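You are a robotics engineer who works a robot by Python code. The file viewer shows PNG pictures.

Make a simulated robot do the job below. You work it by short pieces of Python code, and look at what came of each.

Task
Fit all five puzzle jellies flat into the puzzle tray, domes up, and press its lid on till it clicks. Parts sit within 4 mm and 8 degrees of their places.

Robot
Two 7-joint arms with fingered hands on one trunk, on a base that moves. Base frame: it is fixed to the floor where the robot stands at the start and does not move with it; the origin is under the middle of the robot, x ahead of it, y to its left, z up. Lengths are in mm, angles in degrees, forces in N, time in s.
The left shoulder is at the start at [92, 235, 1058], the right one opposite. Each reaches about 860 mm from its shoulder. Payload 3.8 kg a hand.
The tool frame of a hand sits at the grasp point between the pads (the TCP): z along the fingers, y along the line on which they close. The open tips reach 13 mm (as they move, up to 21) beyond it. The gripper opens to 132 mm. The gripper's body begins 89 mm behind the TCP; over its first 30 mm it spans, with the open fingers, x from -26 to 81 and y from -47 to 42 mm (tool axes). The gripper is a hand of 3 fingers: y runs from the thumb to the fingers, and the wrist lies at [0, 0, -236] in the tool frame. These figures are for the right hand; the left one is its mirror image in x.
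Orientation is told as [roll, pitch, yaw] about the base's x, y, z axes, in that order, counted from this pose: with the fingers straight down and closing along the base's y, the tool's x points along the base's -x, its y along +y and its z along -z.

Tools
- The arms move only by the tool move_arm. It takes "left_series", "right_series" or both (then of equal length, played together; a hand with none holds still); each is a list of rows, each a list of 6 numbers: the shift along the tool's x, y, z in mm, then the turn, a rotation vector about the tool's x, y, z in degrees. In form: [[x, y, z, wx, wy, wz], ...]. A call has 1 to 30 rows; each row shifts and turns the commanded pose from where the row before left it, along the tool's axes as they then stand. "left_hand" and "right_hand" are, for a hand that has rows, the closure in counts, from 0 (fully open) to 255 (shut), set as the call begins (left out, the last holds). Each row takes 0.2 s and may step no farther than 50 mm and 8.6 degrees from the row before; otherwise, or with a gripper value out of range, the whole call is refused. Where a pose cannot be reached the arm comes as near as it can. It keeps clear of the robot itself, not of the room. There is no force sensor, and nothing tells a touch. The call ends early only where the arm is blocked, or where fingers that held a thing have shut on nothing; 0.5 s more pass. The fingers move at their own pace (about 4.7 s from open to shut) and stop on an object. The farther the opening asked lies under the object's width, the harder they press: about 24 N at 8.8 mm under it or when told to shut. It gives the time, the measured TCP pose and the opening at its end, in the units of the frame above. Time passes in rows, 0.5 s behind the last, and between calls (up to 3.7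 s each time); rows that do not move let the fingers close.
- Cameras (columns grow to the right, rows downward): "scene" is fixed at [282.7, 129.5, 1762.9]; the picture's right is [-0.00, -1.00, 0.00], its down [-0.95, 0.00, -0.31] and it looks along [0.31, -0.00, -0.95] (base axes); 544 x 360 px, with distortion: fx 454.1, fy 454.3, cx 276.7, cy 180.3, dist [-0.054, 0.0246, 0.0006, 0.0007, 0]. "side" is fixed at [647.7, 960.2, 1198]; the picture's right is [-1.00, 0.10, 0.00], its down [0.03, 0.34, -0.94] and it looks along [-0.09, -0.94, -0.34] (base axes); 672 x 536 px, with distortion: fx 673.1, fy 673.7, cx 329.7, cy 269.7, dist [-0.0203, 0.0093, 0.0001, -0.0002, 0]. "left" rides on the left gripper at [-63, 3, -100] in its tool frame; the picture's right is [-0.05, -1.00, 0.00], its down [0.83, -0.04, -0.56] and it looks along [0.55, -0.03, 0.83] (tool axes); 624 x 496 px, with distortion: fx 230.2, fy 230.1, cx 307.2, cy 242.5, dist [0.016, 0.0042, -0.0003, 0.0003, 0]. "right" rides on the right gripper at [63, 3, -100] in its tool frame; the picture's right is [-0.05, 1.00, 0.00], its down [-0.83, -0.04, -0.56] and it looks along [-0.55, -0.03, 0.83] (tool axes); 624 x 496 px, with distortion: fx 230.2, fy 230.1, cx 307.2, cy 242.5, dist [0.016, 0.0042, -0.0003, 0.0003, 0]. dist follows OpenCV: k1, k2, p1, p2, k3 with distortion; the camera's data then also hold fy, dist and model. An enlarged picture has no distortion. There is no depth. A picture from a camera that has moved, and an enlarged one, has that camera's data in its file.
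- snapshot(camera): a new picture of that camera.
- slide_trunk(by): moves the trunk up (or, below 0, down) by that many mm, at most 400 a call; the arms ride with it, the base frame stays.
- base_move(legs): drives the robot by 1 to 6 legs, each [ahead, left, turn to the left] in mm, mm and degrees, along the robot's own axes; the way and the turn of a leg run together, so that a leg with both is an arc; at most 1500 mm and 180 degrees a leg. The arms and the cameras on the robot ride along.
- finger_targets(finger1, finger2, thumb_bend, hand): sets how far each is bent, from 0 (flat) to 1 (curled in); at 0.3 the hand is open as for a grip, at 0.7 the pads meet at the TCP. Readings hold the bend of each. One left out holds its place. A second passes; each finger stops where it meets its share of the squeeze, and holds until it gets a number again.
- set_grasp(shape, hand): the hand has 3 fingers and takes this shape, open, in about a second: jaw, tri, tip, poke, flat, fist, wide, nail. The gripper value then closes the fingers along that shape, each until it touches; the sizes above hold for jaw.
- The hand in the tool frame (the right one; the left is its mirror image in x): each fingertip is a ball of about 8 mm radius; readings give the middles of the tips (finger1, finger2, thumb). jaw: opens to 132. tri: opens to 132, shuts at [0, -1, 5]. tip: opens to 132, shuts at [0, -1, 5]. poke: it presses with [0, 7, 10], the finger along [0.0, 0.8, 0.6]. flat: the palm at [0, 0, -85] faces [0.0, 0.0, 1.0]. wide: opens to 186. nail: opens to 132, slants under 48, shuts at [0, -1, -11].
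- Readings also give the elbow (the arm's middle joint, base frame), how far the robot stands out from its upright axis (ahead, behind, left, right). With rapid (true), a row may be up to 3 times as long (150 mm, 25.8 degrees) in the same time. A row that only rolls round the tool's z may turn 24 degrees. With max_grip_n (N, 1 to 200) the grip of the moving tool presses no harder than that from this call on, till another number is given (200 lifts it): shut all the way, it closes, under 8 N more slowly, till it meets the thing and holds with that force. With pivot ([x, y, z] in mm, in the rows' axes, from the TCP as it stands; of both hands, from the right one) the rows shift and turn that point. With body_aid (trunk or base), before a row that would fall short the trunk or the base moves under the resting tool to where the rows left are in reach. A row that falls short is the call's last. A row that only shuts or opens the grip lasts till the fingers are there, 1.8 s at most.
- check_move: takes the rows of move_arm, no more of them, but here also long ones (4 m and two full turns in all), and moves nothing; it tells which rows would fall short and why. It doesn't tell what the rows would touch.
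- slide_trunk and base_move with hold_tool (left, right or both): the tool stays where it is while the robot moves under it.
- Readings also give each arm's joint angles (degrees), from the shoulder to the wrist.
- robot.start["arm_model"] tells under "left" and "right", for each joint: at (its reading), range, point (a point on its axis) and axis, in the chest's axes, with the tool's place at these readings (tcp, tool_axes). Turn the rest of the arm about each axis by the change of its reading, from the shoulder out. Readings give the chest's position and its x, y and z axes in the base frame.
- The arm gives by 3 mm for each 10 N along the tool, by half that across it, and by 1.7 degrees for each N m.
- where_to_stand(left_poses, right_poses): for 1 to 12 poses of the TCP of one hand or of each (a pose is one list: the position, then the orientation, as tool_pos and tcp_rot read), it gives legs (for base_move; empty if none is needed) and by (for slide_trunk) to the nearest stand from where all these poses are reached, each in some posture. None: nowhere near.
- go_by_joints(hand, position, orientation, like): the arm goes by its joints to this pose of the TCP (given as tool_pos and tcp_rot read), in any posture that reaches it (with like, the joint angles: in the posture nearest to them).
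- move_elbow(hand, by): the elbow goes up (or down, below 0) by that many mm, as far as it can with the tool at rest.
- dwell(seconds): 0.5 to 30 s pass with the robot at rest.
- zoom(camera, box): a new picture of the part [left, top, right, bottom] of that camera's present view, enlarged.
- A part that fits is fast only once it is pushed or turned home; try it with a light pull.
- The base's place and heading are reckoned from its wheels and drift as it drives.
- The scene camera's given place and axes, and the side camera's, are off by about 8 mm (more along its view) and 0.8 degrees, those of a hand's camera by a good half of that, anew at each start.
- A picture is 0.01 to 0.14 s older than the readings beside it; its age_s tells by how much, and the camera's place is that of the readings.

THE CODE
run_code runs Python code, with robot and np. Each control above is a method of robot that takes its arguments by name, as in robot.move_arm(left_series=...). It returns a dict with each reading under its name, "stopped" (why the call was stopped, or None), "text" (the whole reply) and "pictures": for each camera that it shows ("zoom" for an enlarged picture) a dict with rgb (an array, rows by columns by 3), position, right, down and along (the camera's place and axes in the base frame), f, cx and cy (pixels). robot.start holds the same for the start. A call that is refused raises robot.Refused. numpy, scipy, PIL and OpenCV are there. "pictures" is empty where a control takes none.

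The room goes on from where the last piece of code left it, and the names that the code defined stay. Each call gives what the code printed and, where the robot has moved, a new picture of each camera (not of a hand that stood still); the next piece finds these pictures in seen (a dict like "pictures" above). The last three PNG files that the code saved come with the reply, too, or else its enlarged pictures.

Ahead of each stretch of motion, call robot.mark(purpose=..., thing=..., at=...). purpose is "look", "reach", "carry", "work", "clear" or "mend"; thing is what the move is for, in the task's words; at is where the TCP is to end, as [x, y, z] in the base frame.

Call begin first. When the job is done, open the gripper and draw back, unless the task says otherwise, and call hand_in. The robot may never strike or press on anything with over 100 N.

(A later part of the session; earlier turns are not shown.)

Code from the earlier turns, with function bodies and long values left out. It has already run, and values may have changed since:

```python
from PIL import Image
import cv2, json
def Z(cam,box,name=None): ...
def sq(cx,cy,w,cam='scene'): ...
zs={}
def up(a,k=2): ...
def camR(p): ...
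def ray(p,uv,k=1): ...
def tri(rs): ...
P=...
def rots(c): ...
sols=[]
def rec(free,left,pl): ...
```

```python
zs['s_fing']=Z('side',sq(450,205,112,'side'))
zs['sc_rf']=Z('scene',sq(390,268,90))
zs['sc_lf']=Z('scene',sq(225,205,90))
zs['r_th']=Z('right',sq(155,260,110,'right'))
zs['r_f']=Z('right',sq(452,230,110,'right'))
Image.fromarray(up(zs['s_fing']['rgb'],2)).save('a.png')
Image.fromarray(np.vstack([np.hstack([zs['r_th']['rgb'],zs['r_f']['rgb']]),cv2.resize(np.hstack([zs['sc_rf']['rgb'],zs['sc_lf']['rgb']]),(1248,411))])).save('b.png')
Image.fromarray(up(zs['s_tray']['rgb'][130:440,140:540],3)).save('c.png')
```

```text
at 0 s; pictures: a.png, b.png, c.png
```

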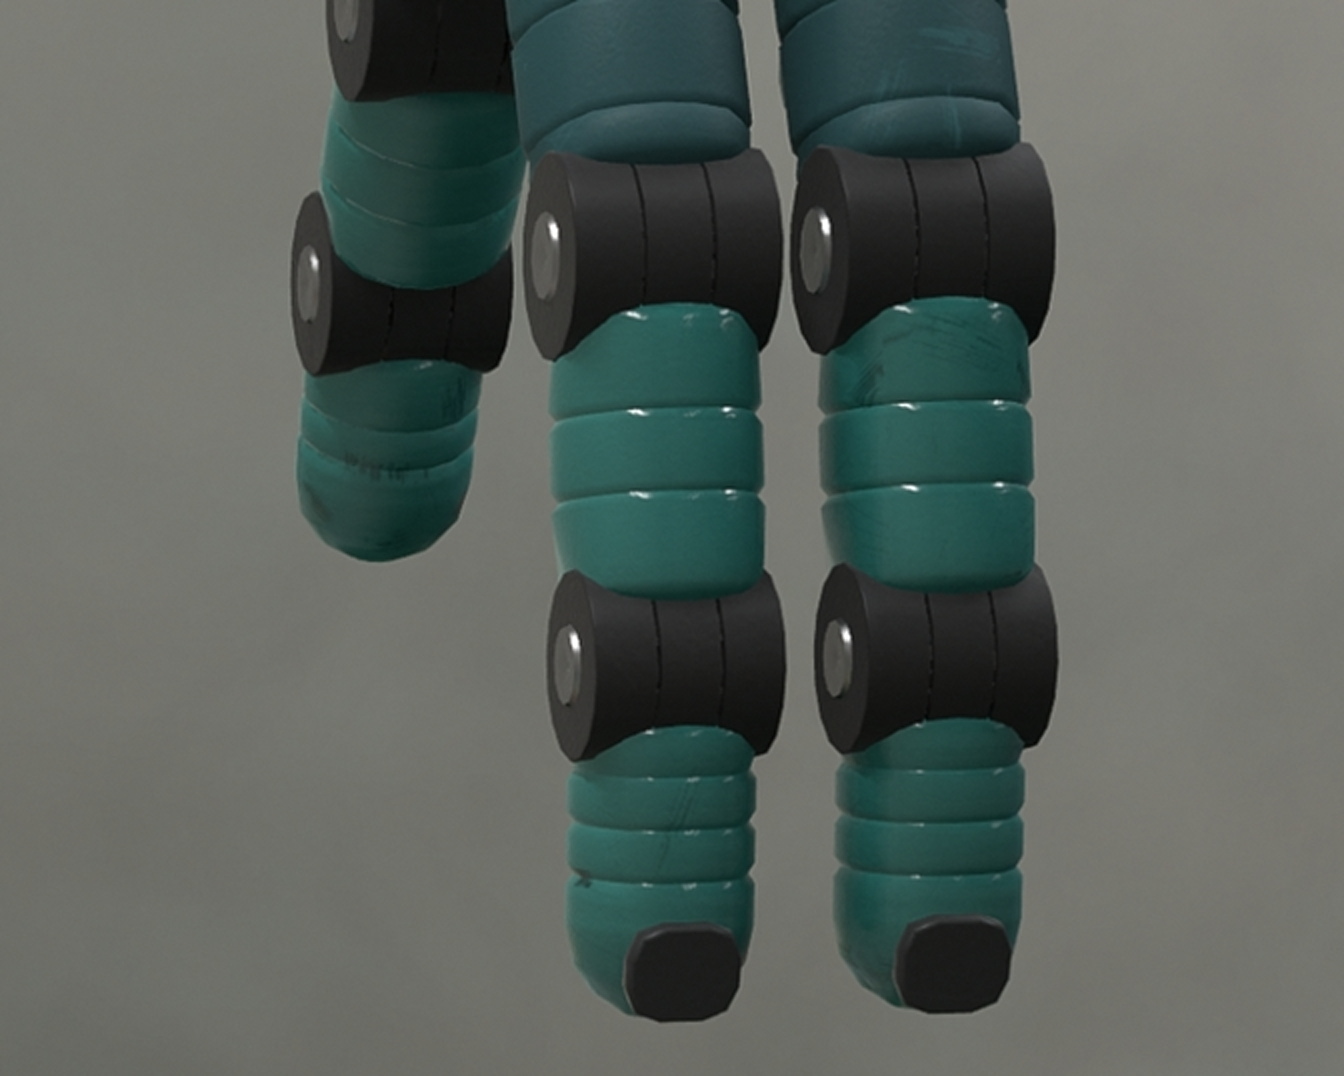

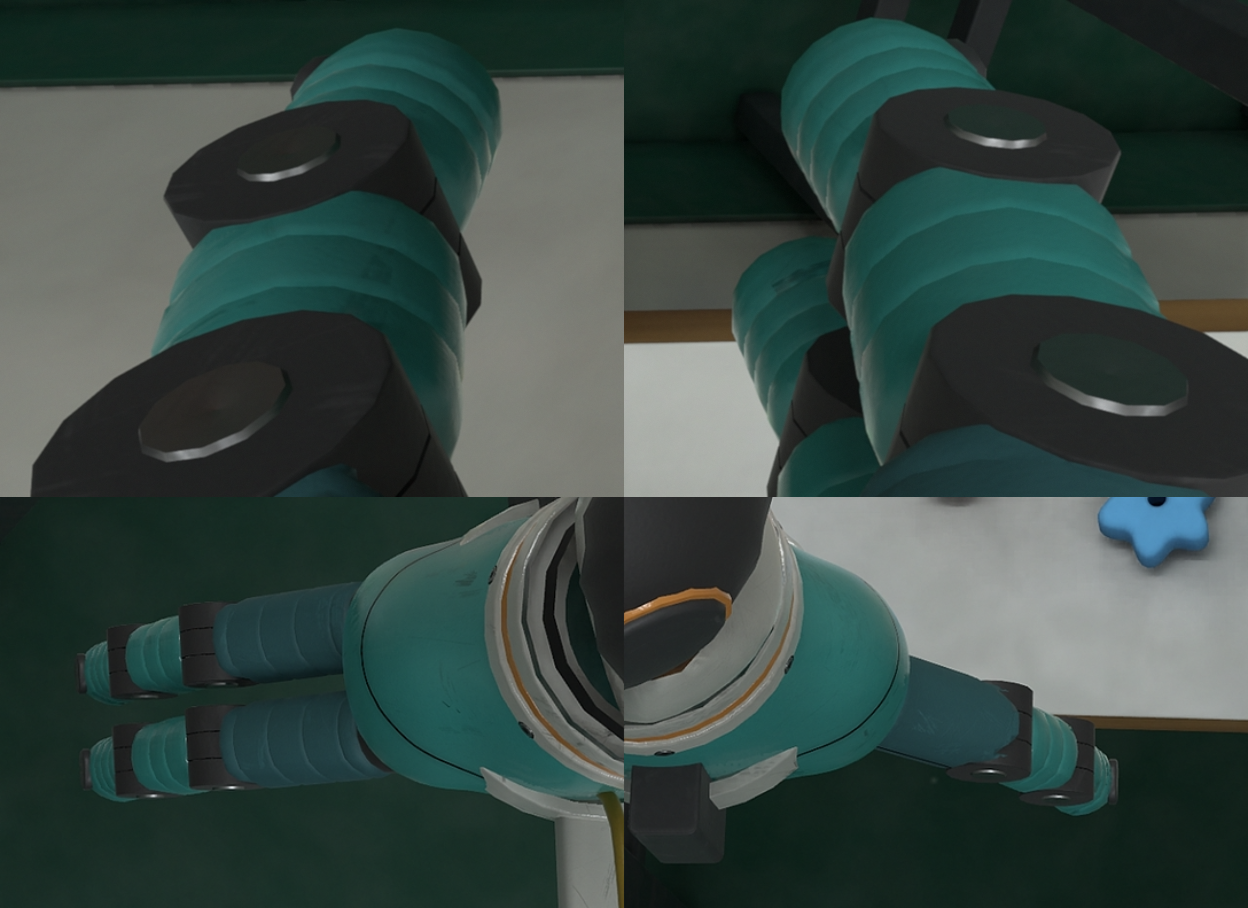

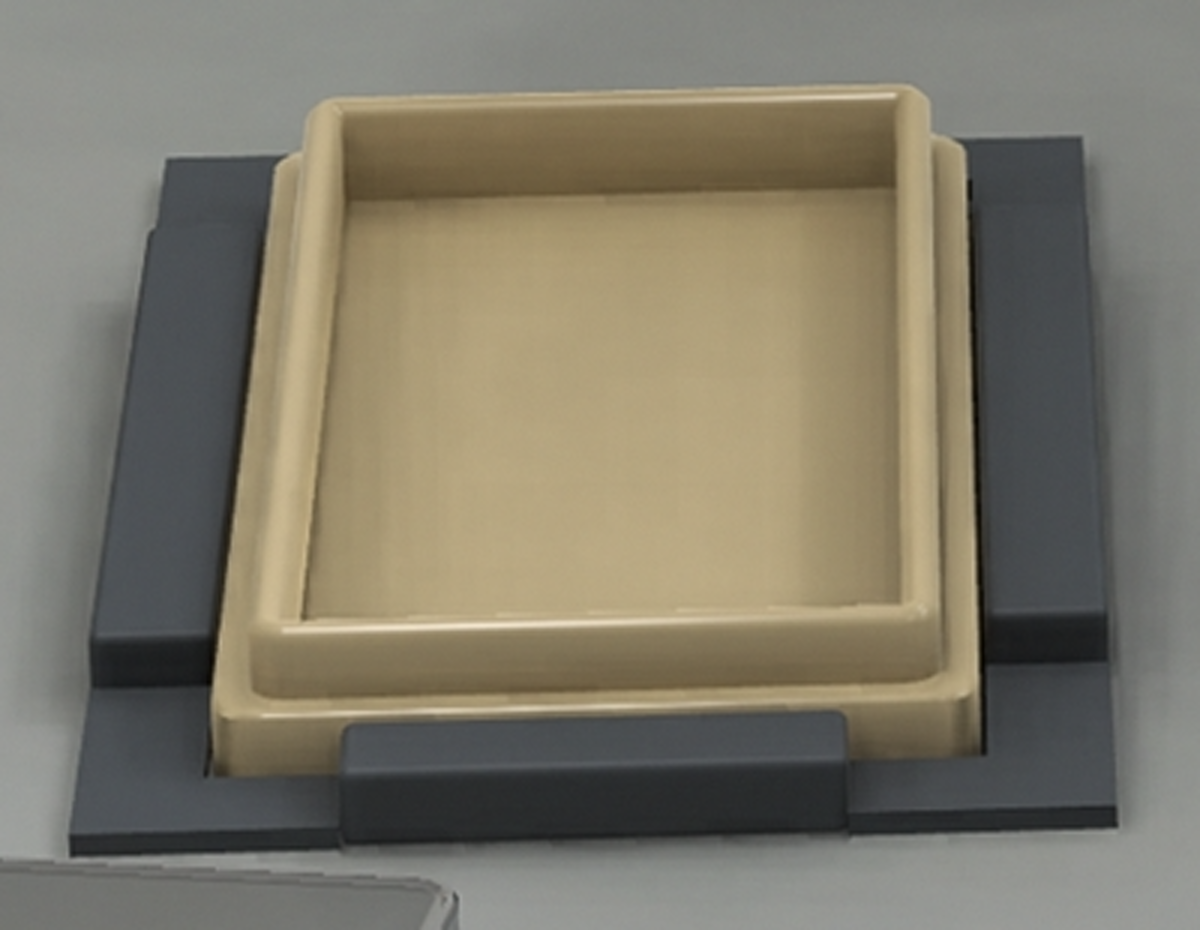

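```python
lib=r'''
import numpy as np, cv2
from PIL import Image
from scipy.spatial.transform import Rotation as Rot
from scipy.optimize import least_squares
from scipy.ndimage import map_coordinates, gaussian_filter1d
R0=np.diag([-1.,1,-1])
def toolR(rpy): return Rot.from_euler('xyz',rpy,degrees=True).as_matrix()@R0
def rpy_of(R): return Rot.from_matrix(R@R0).as_euler('xyz',degrees=True)
def camR(p):
    R=np.array([p['right'],p['down'],p['along']]).T
    u,s,vt=np.linalg.svd(R); return u@vt
CELLS={'U':[(0,0),(1,0),(0,1),(0,2),(1,2)],'Z':[(0,0),(1,0),(1,1),(2,1)],'T':[(1,0),(0,1),(1,1),(2,1)],'L':[(0,0),(1,0),(0,1)],'F':[(1,0),(0,1),(1,1),(2,1),(2,2)]}
OUT={'U':[(0,0),(2,0),(2,1),(1,1),(1,2),(2,2),(2,3),(0,3)],'Z':[(0,0),(2,0),(2,1),(3,1),(3,2),(1,2),(1,1),(0,1)],
 'T':[(1,0),(2,0),(2,1),(3,1),(3,2),(0,2),(0,1),(1,1)],'L':[(0,0),(2,0),(2,1),(1,1),(1,2),(0,2)],
 'F':[(1,0),(2,0),(2,1),(3,1),(3,3),(2,3),(2,2),(0,2),(0,1),(1,1)]}
CEN={'U':(1,1.5),'Z':(1.5,1),'T':(1.5,1),'L':(1,1),'F':(1.5,1.5)}
def loc(n,ab,p):
    ab=np.asarray(ab,float)-CEN[n]; return np.stack([-ab[...,1]*p,-ab[...,0]*p],-1)
def outline(n,p,e):
    o=np.array(OUT[n],float); d1=np.sign(o-np.roll(o,1,0)); d2=np.sign(np.roll(o,-1,0)-o)
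    nn=lambda d:np.stack([-d[:,1],d[:,0]],1)
    return loc(n,o+(nn(d1)+nn(d2))*e/p,p)
def rect(hx,hy,z,m=0,tag=''):
    return [((hx,-hy+m,z),(hx,hy-m,z),tag+'+x'),((-hx,-hy+m,z),(-hx,hy-m,z),tag+'-x'),((-hx+m,hy,z),(hx-m,hy,z),tag+'+y'),((-hx+m,-hy,z),(hx-m,-hy,z),tag+'-y')]
def segs(n,V):
    n=n.split('@')[0]
    if n in OUT:
        o=outline(n,V['p'],V['e']);S=[]
        for i in range(len(o)):
            a,b=o[i],o[(i+1)%len(o)]
            S+=[((*a,0),(*b,0),'b%d'%i),((*a,V['h']),(*b,V['h']),'t%d'%i),((*a,0),(*a,V['h']),'v%d'%i)]
        return S
    if n=='hold': return rect(V['px'],V['py'],V['pz'],0,'pl')
    if n=='tray': return rect(V['ix'],V['iy'],V['fz'],2,'fl')+rect(V['ix'],V['iy'],V['rz']-0.8,2,'in')+rect(V['ox'],V['oy'],V['rz']-0.8,4,'ou')+rect(V['lx'],V['ly'],V['lz']-0.5,4,'le')
    if n=='lid': return rect(V['Lx'],V['Ly'],V['Lz'],5,'top')+rect(V['Lx'],V['Ly'],0,5,'bot')+rect(V['Bx'],V['By'],V['Lz'],0.5,'lab')
def occ(n,V,X):
    n=n.split('@')[0]
    x,y,z=X[...,0],X[...,1],X[...,2]
    if n in OUT:
        p=V['p'];m=np.zeros(x.shape,bool);e=V['e']+0.15
        cs=CELLS[n]
        for c in cs:
            cx,cy=loc(n,(c[0]+.5,c[1]+.5),p); dx=x-cx;dy=y-cy
            xl=-p/2+(0 if (c[0],c[1]+1) in cs else e); xh=p/2-(0 if (c[0],c[1]-1) in cs else e)
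            yl=-p/2+(0 if (c[0]+1,c[1]) in cs else e); yh=p/2-(0 if (c[0]-1,c[1]) in cs else e)
            m|=(dx>=xl)&(dx<=xh)&(dy>=yl)&(dy<=yh)&(z>0)&(z<V['h']-0.1)
            m|=(z>=V['h']-0.1)&((abs(dx)/6.9)**4+(abs(dy)/6.9)**4+(abs(z-V['h'])/5.3)**3<1)
        return m
    if n=='tray':
        ins=(abs(x)<V['ix']+.2)&(abs(y)<V['iy']+.2)
        return (~ins)&(((abs(x)<V['ox']-.2)&(abs(y)<V['oy']-.2)&(z<V['rz']-1))|((abs(x)<V['lx']-.2)&(abs(y)<V['ly']-.2)&(z<V['lz']-.7)))
    if n=='hold':
        return (z<7.5)&(((abs(x)>V['lx']+.8)&(abs(x)<V['px']+1.2)&(abs(y)<46))|((abs(y)>V['ly']+.8)&(abs(y)<V['py']+1.2)&(abs(x)<21.5)))
    return np.zeros(x.shape,bool)
def opose(n,V):
    R=Rot.from_euler('zyx',[V[n+'.t'],V.get(n+'.ry',0),V.get(n+'.rx',0)],degrees=True).as_matrix()
    return R,np.array([V[n+'.x'],V[n+'.y'],V['z0']+V.get(n+'.z',0)])
def cpose(pic,V):
    c=pic['cam']
    if '_R' not in pic: pic['_R']=camR(pic)
    R=pic['_R']
    t=np.array([V.get(c+'.'+k,0) for k in('a','b','c')]); w=np.array([V.get(c+'.'+k,0) for k in('u','v','w')])
    o=np.array(pic['position'])+R@t; R=R@Rot.from_rotvec(w,degrees=True).as_matrix()
    g=pic.get('grp')
    if g:
        o=o+np.array([V.get(g+'.'+k,0) for k in('a','b','c')]); R=Rot.from_rotvec([V.get(g+'.'+k,0) for k in('u','v','w')],degrees=True).as_matrix()@R
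    return R,o
def proj(pic,V,X):
    R,o=cpose(pic,V); Y=(np.asarray(X,float)-o)@R
    return np.stack([Y[...,0]/Y[...,2]*pic['f']+pic['cx'],Y[...,1]/Y[...,2]*pic['f']+pic['cy']],-1)
def pray(pic,V,uv,k=1):
    R,o=cpose(pic,V);u=(uv[0]+.5)/k-.5;v=(uv[1]+.5)/k-.5
    d=R@np.array([(u-pic['cx'])/pic['f'],(v-pic['cy'])/pic['f'],1]);return o,d/np.linalg.norm(d)
def onz(pic,V,uv,z,k=1):
    o,d=pray(pic,V,uv,k);return o+d*(z-o[2])/d[2]
def wsegs(n,V):
    S=segs(n,V);R,t=opose(n,V)
    return np.array([s[0] for s in S])@R.T+t,np.array([s[1] for s in S])@R.T+t,[s[2] for s in S]
def samples(pic,V,n,others,step=2.0,use=None):
    A,B,tags=wsegs(n,V);I=[];T=[]
    for i in range(len(A)):
        if use is not None and not any(tags[i].startswith(u) for u in use): continue
        L=np.linalg.norm(B[i]-A[i]);k=max(2,int((L-3)/step))
        for t in np.linspace(1.5/L,1-1.5/L,k): I.append(i);T.append(t)
    I=np.array(I,int);T=np.array(T);X=A[I]+(B[I]-A[I])*T[:,None]
    R,o=cpose(pic,V);d=o-X;d/=np.linalg.norm(d,axis=1)[:,None]
    Y=X[:,None]+d[:,None]*np.arange(0.5,50,0.7)[None,:,None]
    vis=np.ones(len(X),bool)
    for m in set(list(others)+[n]):
        Rm,tm=opose(m,V);vis&=~occ(m,V,(Y-tm)@Rm).any(1)
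    uv=proj(pic,V,X);H,W=pic['rgb'].shape[:2]
    vis&=(uv[:,0]>6)&(uv[:,0]<W-7)&(uv[:,1]>6)&(uv[:,1]<H-7)&(((X-o)@R)[:,2]>5)
    if 'mask' in pic:
        ii=np.clip(uv.round().astype(int),0,[W-1,H-1]);vis&=~pic['mask'][ii[:,1],ii[:,0]]
    tg=proj(pic,V,X+(B[I]-A[I])*1e-3)-uv;tg/=np.linalg.norm(tg,axis=1)[:,None]+1e-12
    return I[vis],T[vis],uv[vis],tg[vis]
def feat(pic,chroma):
    k='_f%d'%chroma
    if k not in pic:
        a=pic['rgb'].astype(np.float32)
        if chroma:
            m=a.mean(2,keepdims=True);a=np.concatenate([a-m,0.35*m],2)
        pic[k]=a
    return pic[k]
def match(pic,V,n,others,w,use=None,step=2.0,thr=2.5):
    I,T,uv,tg=samples(pic,V,n,others,step,use)
    if len(I)==0: return None
    nr=np.stack([-tg[:,1],tg[:,0]],1);s=np.arange(-w-2,w+2.01,0.25);tt=np.arange(-3,3.1,1)
    Q=uv[:,None,None]+nr[:,None,None]*s[None,:,None,None]+tg[:,None,None]*tt[None,None,:,None]
    a=feat(pic,n.split('@')[0] in OUT)
    pr=np.stack([map_coordinates(a[...,c],[Q[...,1],Q[...,0]],order=1,mode='nearest').mean(2) for c in range(a.shape[2])],-1)
    g=np.linalg.norm(gaussian_filter1d(pr,3.5,axis=1,order=1),axis=2)*4
    gw=g*np.exp(-0.5*(s/(w*0.9))**2)
    pk=(g>=np.roll(g,1,1))&(g>=np.roll(g,-1,1))&(abs(s)<=w)
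    j=(gw*pk).argmax(1);r=np.arange(len(j));ok=(g[r,j]>thr)&pk[r,j]
    if ok.sum()==0: return None
    return dict(pic=pic,n=n,I=I[ok],T=T[ok],nr=nr[ok],q=(uv+nr*s[j][:,None])[ok])
def solve(V,free,M=(),pts=(),extra=None,sig=1.0,prior=None,ret=False):
    keys=list(free);prior=prior or {}
    mu=np.array([prior.get(k,V.get(k,0)) for k in keys],float);sd=np.array([free[k] for k in keys],float)
    def res(x,raw=False):
        W=dict(V);W.update(zip(keys,x));r=[];C={}
        for m in M:
            if m['n'] not in C: C[m['n']]=wsegs(m['n'],W)
            A,B,_=C[m['n']];X=A[m['I']]+(B[m['I']]-A[m['I']])*m['T'][:,None]
            e=((proj(m['pic'],W,X)-m['q'])*m['nr']).sum(1)
            r.append(e if raw else np.sign(e)*np.sqrt(np.log1p((e/sig)**2))*m.get('wt',0.7))
        if raw: return r
        for pic,n,f,uv in pts:
            R,t=opose(n,W);r.append((proj(pic,W,R@np.array(f(W))+t)-uv)/1.5)
        if extra: r.append(np.ravel(extra(W)))
        r.append((x-mu)/sd);return np.concatenate(r)
    s=least_squares(res,np.array([V.get(k,0) for k in keys],float),method='lm',max_nfev=40*len(keys))
    V.update(zip(keys,map(float,s.x)))
    cov=np.linalg.inv(s.jac.T@s.jac)
    return dict(zip(keys,np.sqrt(np.diag(cov)))),res(s.x,True),s
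def overlay(pic,V,names,k=2,others=None,use=None):
    im=cv2.resize(pic['rgb'],None,fx=k,fy=k,interpolation=cv2.INTER_CUBIC)
    for n in names:
        I,T,uv,tg=samples(pic,V,n,others if others is not None else names,1.2,use)
        for u in uv: cv2.circle(im,(int(round(((u[0]+.5)*k-.5)*8)),int(round(((u[1]+.5)*k-.5)*8))),7,(0,255,255) if n.split('@')[0] in OUT else (255,0,0),-1,cv2.LINE_AA,3)
    return im
def save(a,n): Image.fromarray(a).save(n)
def grid(ims,c=2):
    H=max(i.shape[0] for i in ims);W=max(i.shape[1] for i in ims);r=(len(ims)+c-1)//c
    o=np.zeros((r*H,c*W,3),np.uint8)
    for j,i in enumerate(ims): o[j//c*H:j//c*H+i.shape[0],j%c*W:j%c*W+i.shape[1]]=i
    return o
def corner(n,ab,top):
    b=n.split('@')[0];i=OUT[b].index(ab);return lambda V:(*outline(b,V['p'],V['e'])[i],V['h']*top)
def px(uv,k): return (np.array(uv,float)+.5)/k-.5
'''
open('lib.py','w').write(lib);exec(lib)
for k,v in zs.items(): v['cam']='side' if k.startswith('s_') else 'right' if k.startswith('r_') else 'left' if k.startswith('l_') else 'scene'
V=dict(p=16,e=.5,h=9,z0=801,px=41,py=72.5,pz=2,ix=24.7,iy=56.7,fz=5,rz=15,ox=28,oy=60,lx=31,ly=63,lz=9,Lx=31,Ly=62,Lz=13,Bx=10,By=25)
for n,(x,y,t) in dict(U=(790,-70,0),Z=(780,5,30),T=(570,10,8),L=(570,-95,5),F=(720,400,30),hold=(652,12,-2),tray=(652,12,-2),lid=(700,170,-11)).items(): V.update({n+'.x':x,n+'.y':y,n+'.t':t})
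pts=[]
def add(pic,n,k,top,d,off=(0,0)):
    for ab,uv in d.items(): pts.append((zs[pic],n,corner(n,ab,top),px(np.array(uv)-off,k)))
add('yo','U',2,1,{(0,0):(660,208),(2,0):(818,215),(2,1):(818,281),(2,3):(821,427),(0,3):(657,422)})
add('yo','U',2,0,{(0,3):(653,441),(2,3):(814,448)})
add('yo','Z',2,1,{(0,0):(222,381),(2,0):(356,309),(3,1):(470,335),(3,2):(510,392),(1,2):(377,462),(0,1):(262,437)})
add('gr','T',2,1,{(1,0):(180,997),(2,0):(259,987),(3,1):(362,1057),(3,2):(376,1131),(0,2):(123,1170),(0,1):(109,1094)},(0,716))
add('gr','L',2,1,{(0,0):(765,1029),(2,0):(935,1020),(2,1):(945,1097),(1,2):(867,1188),(0,2):(785,1192)},(0,716))
add('p','F',2,1,{(1,0):(430,298),(2,0):(495,258),(3,1):(610,274),(2,3):(627,429),(0,2):(443,458),(0,1):(402,405)})
add('s_yo','U',1,0,{(0,0):(199,265),(0,3):(376,262)});add('s_yo','Z',1,0,{(0,0):(306,389),(0,1):(359,377),(1,2):(390,342)})
add('s_gr','T',1,0,{(0,1):(1041,382),(0,2):(1097,377)},(672,0));add('s_gr','L',1,0,{(0,0):(955,216),(0,2):(1064,211)},(672,0))
add('s_p','F',1,0,{(0,1):(377,954),(0,2):(454,915),(2,3):(429,782)},(0,538));add('s_p','F',1,1,{(0,1):(376,909),(0,2):(453,871),(2,3):(427,737)},(0,538))
add('r_tray','U',2,0,{(2,3):(323,769),(0,3):(436,769)});add('r_tray','L',2,0,{(1,2):(182,100),(0,2):(251,95)});add('r_tray','T',2,0,{(3,2):(613,121),(0,2):(844,85)})
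for (sx,sy),a,b,c in [((1,1),(159,157),(164,408),(994,566)),((1,-1),(930,177),(195,183),(394,575)),((-1,-1),(940,586),(500,176),(404,331)),((-1,1),(151,566),(512,399),(1065,321))]:
    f=lambda V,sx=sx,sy=sy:(sx*V['px'],sy*V['py'],V['pz'])
    pts+=[(zs['tray'],'hold',f,px(a,2)),(zs['s_tray'],'hold',f,px(b,1)),(zs['r_tray'],'hold',f,px(c,2))]
for (sx,sy),a,b in [((1,1),(429,1000),(937,303)),((1,-1),(686,1048),(996,199)),((-1,-1),(665,1144),(1083,204)),((-1,1),(406,1095),(1031,307))]:
    f=lambda V,sx=sx,sy=sy:(sx*V['Bx'],sy*V['By'],V['Lz'])
    pts+=[(zs['lid'],'lid',f,px(np.array(a)-(0,716),2)),(zs['s_lid'],'lid',f,px(np.array(b)-(672,0),1))]
add('l_g','T',672/624,0,{(0,2):(830,931),(0,1):(863,823),(1,0):(1010,682)},(672,538));add('l_g','T',672/624,1,{(2,0):(1155,659),(3,1):(1207,779)},(672,538))
def camfree(c,t,r): return {**{c+'.'+k:t for k in 'abc'},**{c+'.'+k:r for k in 'uvw'}}
CF={**camfree('scene',6,.55),**camfree('side',6,.55),**camfree('right',3,.3),**camfree('left',3,.3)}
free=dict(CF);prior={k:0 for k in CF}
for n in ['U','Z','T','L','F','hold','lid']: free.update({n+'.x':100,n+'.y':100,n+'.t':30})
free.update(p=2,e=1,h=3,z0=30,px=5,py=5,pz=1,Lz=5,Bx=5,By=5)
sd,_,s=solve(V,free,pts=pts,prior=prior)
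print(s.cost,len(s.fun));print({k:(round(V[k],2),round(sd[k],2)) for k in free})
```

```text
17.17565749469565 207
{'scene.a': (4.5, np.float64(4.01)), 'scene.b': (4.45, np.float64(4.31)), 'scene.c': (4.72, np.float64(3.75)), 'scene.u': (-0.51, np.float64(0.25)), 'scene.v': (-0.29, np.float64(0.22)), 'scene.w': (-0.22, np.float64(0.19)), 'side.a': (-0.04, np.float64(3.81)), 'side.b': (4.26, np.float64(3.12)), 'side.c': (-2.17, np.float64(4.54)), 'side.u': (-0.24, np.float64(0.09)), 'side.v': (0.01, np.float64(0.2)), 'side.w': (-0.0, np.float64(0.1)), 'right.a': (1.23, np.float64(2.49)), 'right.b': (-1.29, np.float64(2.29)), 'right.c': (-2.56, np.float64(2.26)), 'right.u': (0.07, np.float64(0.18)), 'right.v': (0.16, np.float64(0.22)), 'right.w': (0.01, np.float64(0.19)), 'left.a': (1.3, np.float64(2.24)), 'left.b': (-1.99, np.float64(2.3)), 'left.c': (-2.43, np.float64(2.33)), 'left.u': (0.21, np.float64(0.27)), 'left.v': (0.19, np.float64(0.26)), 'left.w': (0.14, np.float64(0.26)), 'U.x': (793.27, np.float64(3.14)), 'U.y': (-64.67, np.float64(2.89)), 'U.t': (-2.78, np.float64(0.51)), 'Z.x': (778.6, np.float64(3.02)), 'Z.y': (8.45, np.float64(2.69)), 'Z.t': (30.55, np.float64(0.55)), 'T.x': (560.68, np.float64(2.33)), 'T.y': (11.35, np.float64(2.43)), 'T.t': (9.02, np.float64(0.32)), 'L.x': (554.09, np.float64(2.44)), 'L.y': (-101.84, np.float64(2.75)), 'L.t': (3.03, np.float64(0.66)), 'F.x': (714.57, np.float64(2.87)), 'F.y': (418.18, np.float64(2.69)), 'F.t': (36.25, np.float64(0.34)), 'hold.x': (649.57, np.float64(2.57)), 'hold.y': (14.87, np.float64(2.52)), 'hold.t': (-1.63, np.float64(0.23)), 'lid.x': (701.88, np.float64(2.67)), 'lid.y': (173.64, np.float64(2.37)), 'lid.t': (-11.31, np.float64(0.39)), 'p': (16.1, np.float64(0.12)), 'e': (0.86, np.float64(0.09)), 'h':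 (8.3, np.float64(0.2)), 'z0': (795.88, np.float64(3.09)), 'px': (41.08, np.float64(0.27)), 'py': (72.94, np.float64(0.43)), 'pz': (1.23, np.float64(0.25)), 'Lz': (11.82, np.float64(0.31)), 'Bx': (9.93, np.float64(0.15)), 'By': (24.94, np.float64(0.25))}
at 0 s; pictures: none, as the robot has not moved
```

```python
V.update({'tray.x':V['hold.x'],'tray.y':V['hold.y'],'tray.t':V['hold.t']})
ALL=['U','Z','T','L','F','hold','tray','lid']
views=[('yo','UZ'),('gr','TL'),('p','F'),('s_yo','UZ'),('s_gr','TL'),('s_p','F'),('r_tray','UZTL'),('l_g','T')]
def show(V,sd): print(', '.join('%s=%.2f(%.2f)'%(k,V[k],sd[k]) for k in sd))
free['p']=0.01;prior['p']=16
for w in (4,2.5):
    M0=[match(zs[k],V,n,[n],w) for k,ns in views for n in ns]
    M0+=[match(zs[k],V,'hold',['tray'],w) for k in ('tray','s_tray','r_tray')]
    M0+=[match(zs[k],V,'lid',[],w,use=['lab']) for k in ('lid','s_lid')]
    sd,rr,s=solve(V,free,M0,pts=pts,prior=prior)
show(V,sd);print([round(float(np.median(abs(r))),2) for r in rr])
save(grid([overlay(zs[k],V,ALL) for k in('tray','lid')],1),'a.png')
save(grid([overlay(zs['s_tray'],V,ALL,3)[390:1320,420:1620],overlay(zs['s_lid'],V,ALL,3)[350:1400,380:1620]],1),'b.png')
save(grid([overlay(zs['yo'],V,ALL)[150:550],overlay(zs['gr'],V,ALL)[200:600],overlay(zs['s_p'],V,ALL)[280:880,200:1200]],1),'c.png')
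```

```text
scene.a=2.61(2.78), scene.b=2.15(3.16), scene.c=3.97(2.37), scene.u=-0.66(0.16), scene.v=-0.20(0.13), scene.w=-0.28(0.16), side.a=1.38(3.25), side.b=5.26(2.29), side.c=-1.69(2.56), side.u=-0.19(0.04), side.v=-0.05(0.16), side.w=-0.04(0.06), right.a=1.01(2.07), right.b=-1.28(2.09), right.c=-3.23(2.05), right.u=0.10(0.08), right.v=0.23(0.13), right.w=-0.06(0.15), left.a=1.56(2.06), left.b=-2.55(2.08), left.c=-1.99(2.11), left.u=0.20(0.22), left.v=0.11(0.21), left.w=0.25(0.21), U.x=792.99(2.21), U.y=-64.23(2.31), U.t=-2.79(0.25), Z.x=778.18(2.16), Z.y=8.83(2.27), Z.t=30.70(0.27), T.x=560.29(2.05), T.y=11.55(2.04), T.t=8.87(0.20), L.x=554.02(2.15), L.y=-101.73(2.08), L.t=3.20(0.29), F.x=713.78(2.24), F.y=418.67(2.26), F.t=36.33(0.21), hold.x=649.19(2.08), hold.y=15.20(2.11), hold.t=-1.62(0.18), lid.x=701.40(2.07), lid.y=174.16(2.16), lid.t=-11.39(0.24), p=16.00(0.01), e=0.64(0.03), h=8.01(0.05), z0=795.85(2.15), px=41.31(0.10), py=73.15(0.17), pz=1.44(0.09), Lz=11.93(0.13), Bx=10.02(0.05), By=25.01(0.11)
[0.23, 0.23, 0.25, 0.24, 0.23, 0.23, 0.24, 0.29, 0.23, 0.28, 0.3, 0.28, 0.16, 0.27, 0.43, 0.21, 0.42, 0.25, 0.01, 0.04]
at 0 s; pictures: a.png, c.png
```

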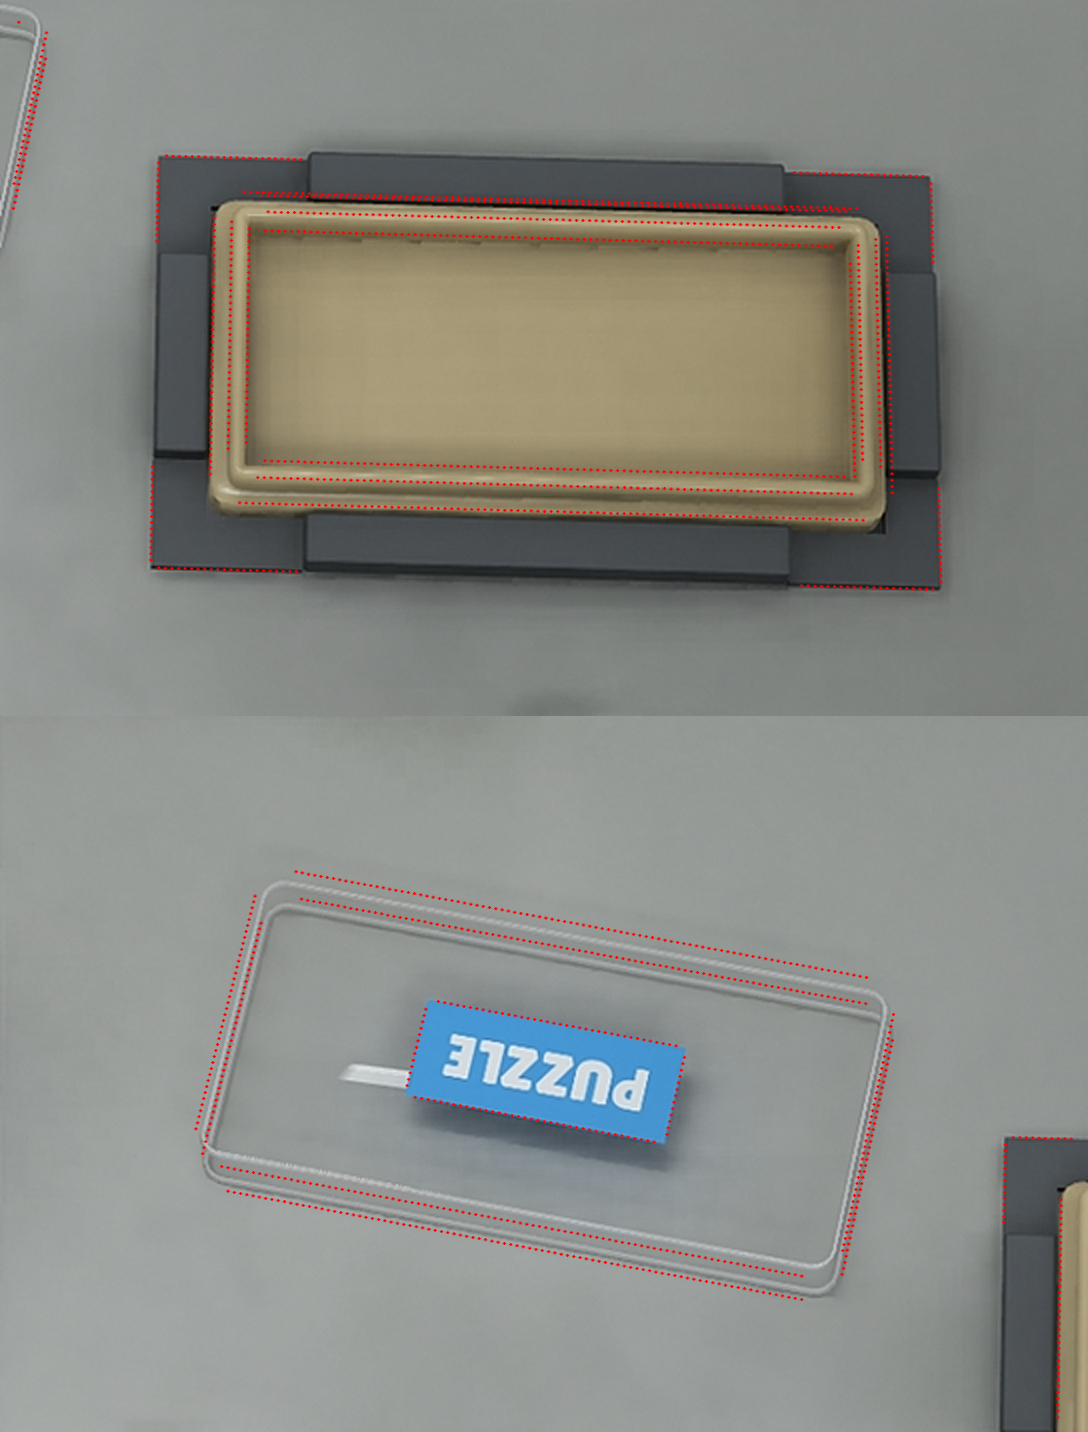

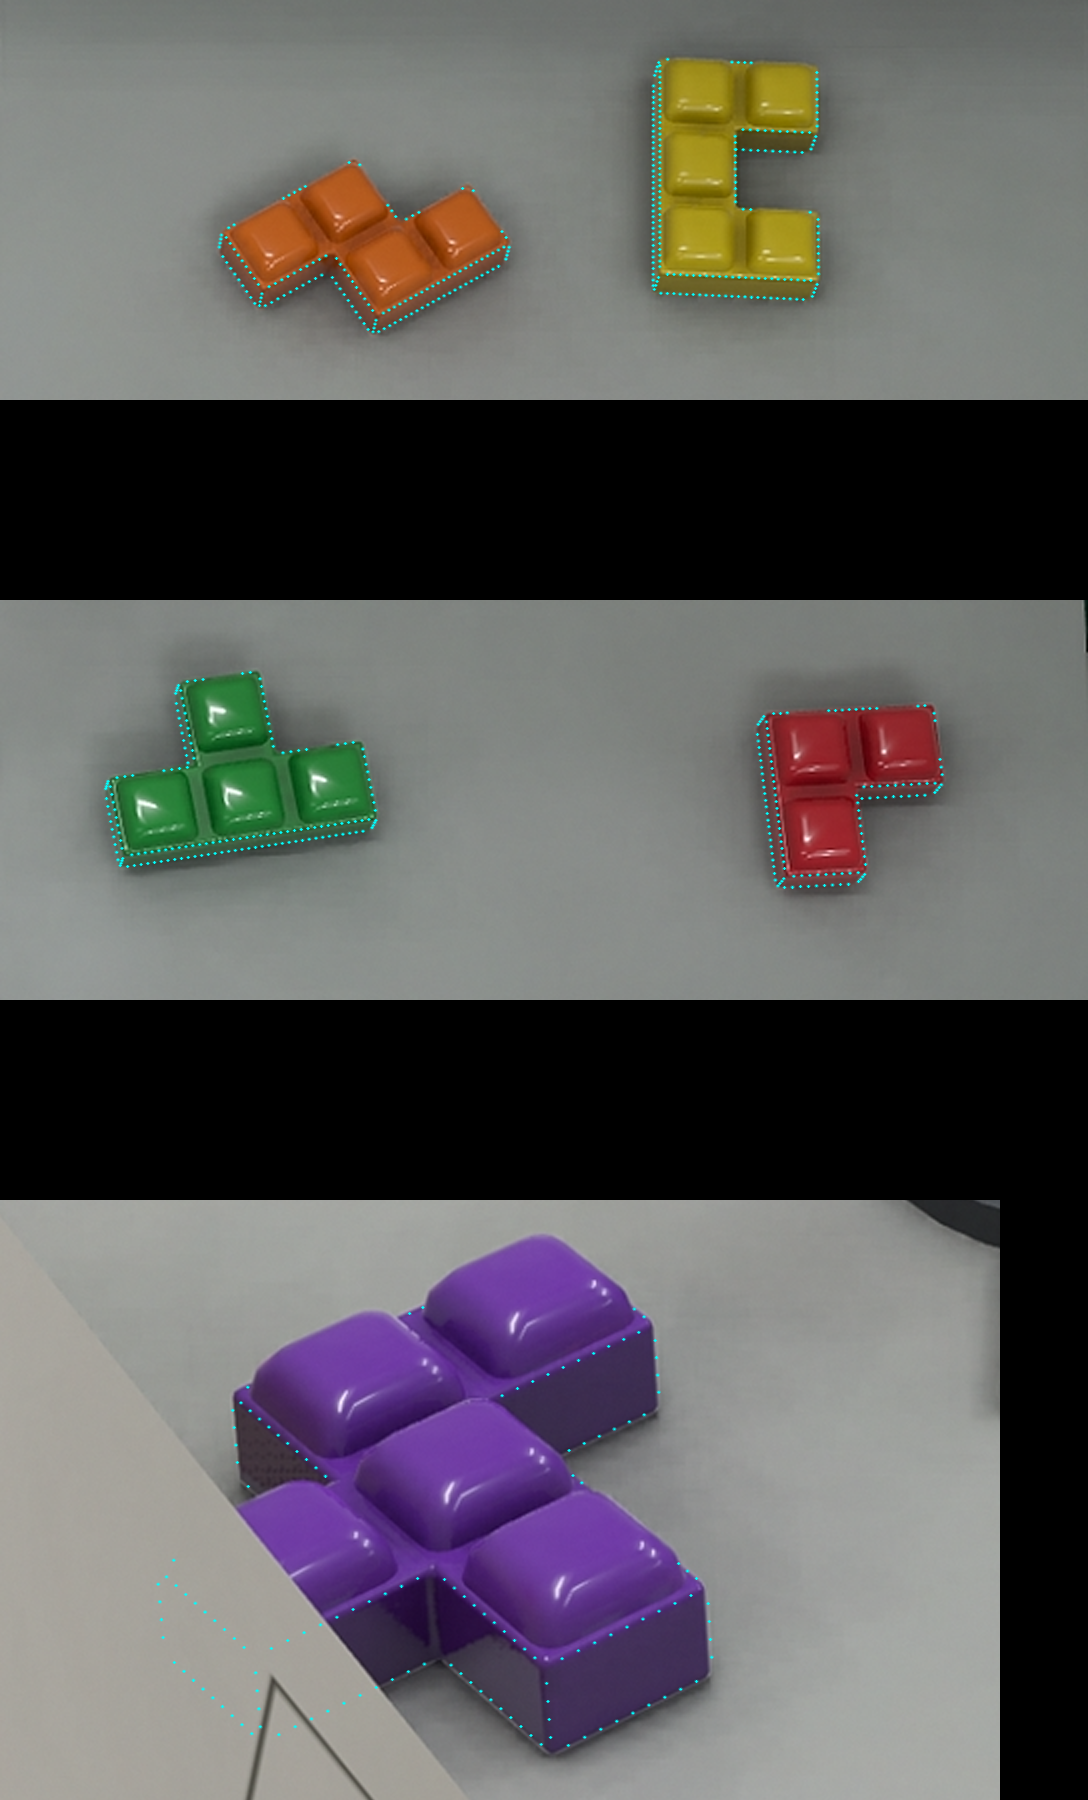

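```python
tp=[]
def sp(uv): return px(uv,3)+(140,130)
for (sx,sy,zk,dz),obs in {(1,-1,'fz',0):[('s_tray',sp((346,203))),('tray',px((845,254),2)),('r_tray',px((474,537),2))],(-1,-1,'fz',0):[('s_tray',sp((895,187)))],(1,1,'fz',0):[('tray',px((249,236),2)),('r_tray',px((943,531),2))],
  (1,1,'rz',-.6):[('s_tray',sp((302,620))),('tray',px((247,218),2))],(-1,1,'rz',-.6):[('s_tray',sp((903,603))),('tray',px((246,464),2))],(-1,-1,'rz',-.6):[('s_tray',sp((897,99))),('tray',px((858,482),2))],(1,-1,'rz',-.6):[('s_tray',sp((343,114))),('tray',px((853,236),2))]}.items():
    for k,uv in obs: tp.append((zs[k],'tray',lambda V,sx=sx,sy=sy,zk=zk,dz=dz:(sx*V['ix'],sy*V['iy'],V[zk]+dz),uv))
ft={'tray.x':1,'tray.y':1,'tray.t':1,'ix':2,'iy':2,'fz':5,'rz':5}
sd,_,s=solve(V,ft,pts=tp);show(V,sd)
V.update(ox=V['ix']+3,oy=V['iy']+3,lx=30.6,ly=62.5,lz=7.5,Lx=29,Ly=61)
ft.update(ox=1,oy=1,lx=1,ly=1,lz=2,Lx=2,Ly=2)
for w in(2.5,2):
    Mt=[match(zs[k],V,'tray',['hold'],w) for k in ('tray','s_tray','r_tray')]+[match(zs[k],V,'lid',[],w) for k in('lid','s_lid')]
    sd,_,s=solve(V,ft,Mt,pts=tp)
show(V,sd)
save(grid([overlay(zs[k],V,ALL) for k in('tray','lid')],1),'a.png')
save(overlay(zs['s_tray'],V,ALL,3)[390:1320,420:1620],'b.png');save(overlay(zs['s_lid'],V,ALL,3)[350:1400,380:1620],'c.png')
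for kw in [dict(right_poses=[[793,-64,810,0,0,0],[778,9,810,0,0,-60],[560,11,810,0,0,9],[554,-102,810,0,0,90],[650,15,830,0,0,0],[793,-64,880,0,0,0]],left_poses=[[714,418,810,0,0,-54],[650,30,820,0,0,0],[714,418,900,0,0,-54],[701,174,810,0,0,80]])]:
    print(robot.where_to_stand(**kw)['text'])
```

```text
tray.x=649.02(0.13), tray.y=15.34(0.21), tray.t=-1.44(0.13), ix=24.25(0.13), iy=56.19(0.19), fz=3.84(0.28), rz=12.68(0.22)
tray.x=649.33(0.02), tray.y=15.27(0.04), tray.t=-1.58(0.03), ix=24.56(0.03), iy=56.63(0.06), fz=3.43(0.07), rz=12.83(0.04), ox=27.50(0.04), oy=59.03(0.07), lx=30.53(0.03), ly=62.53(0.06), lz=6.74(0.09), Lx=28.80(0.03), Ly=60.85(0.05)
legs: [[225.0, 75.0, 0.0]]
by: 0.0
at 0 s; pictures: scene, side, a.png, b.png, c.png
```

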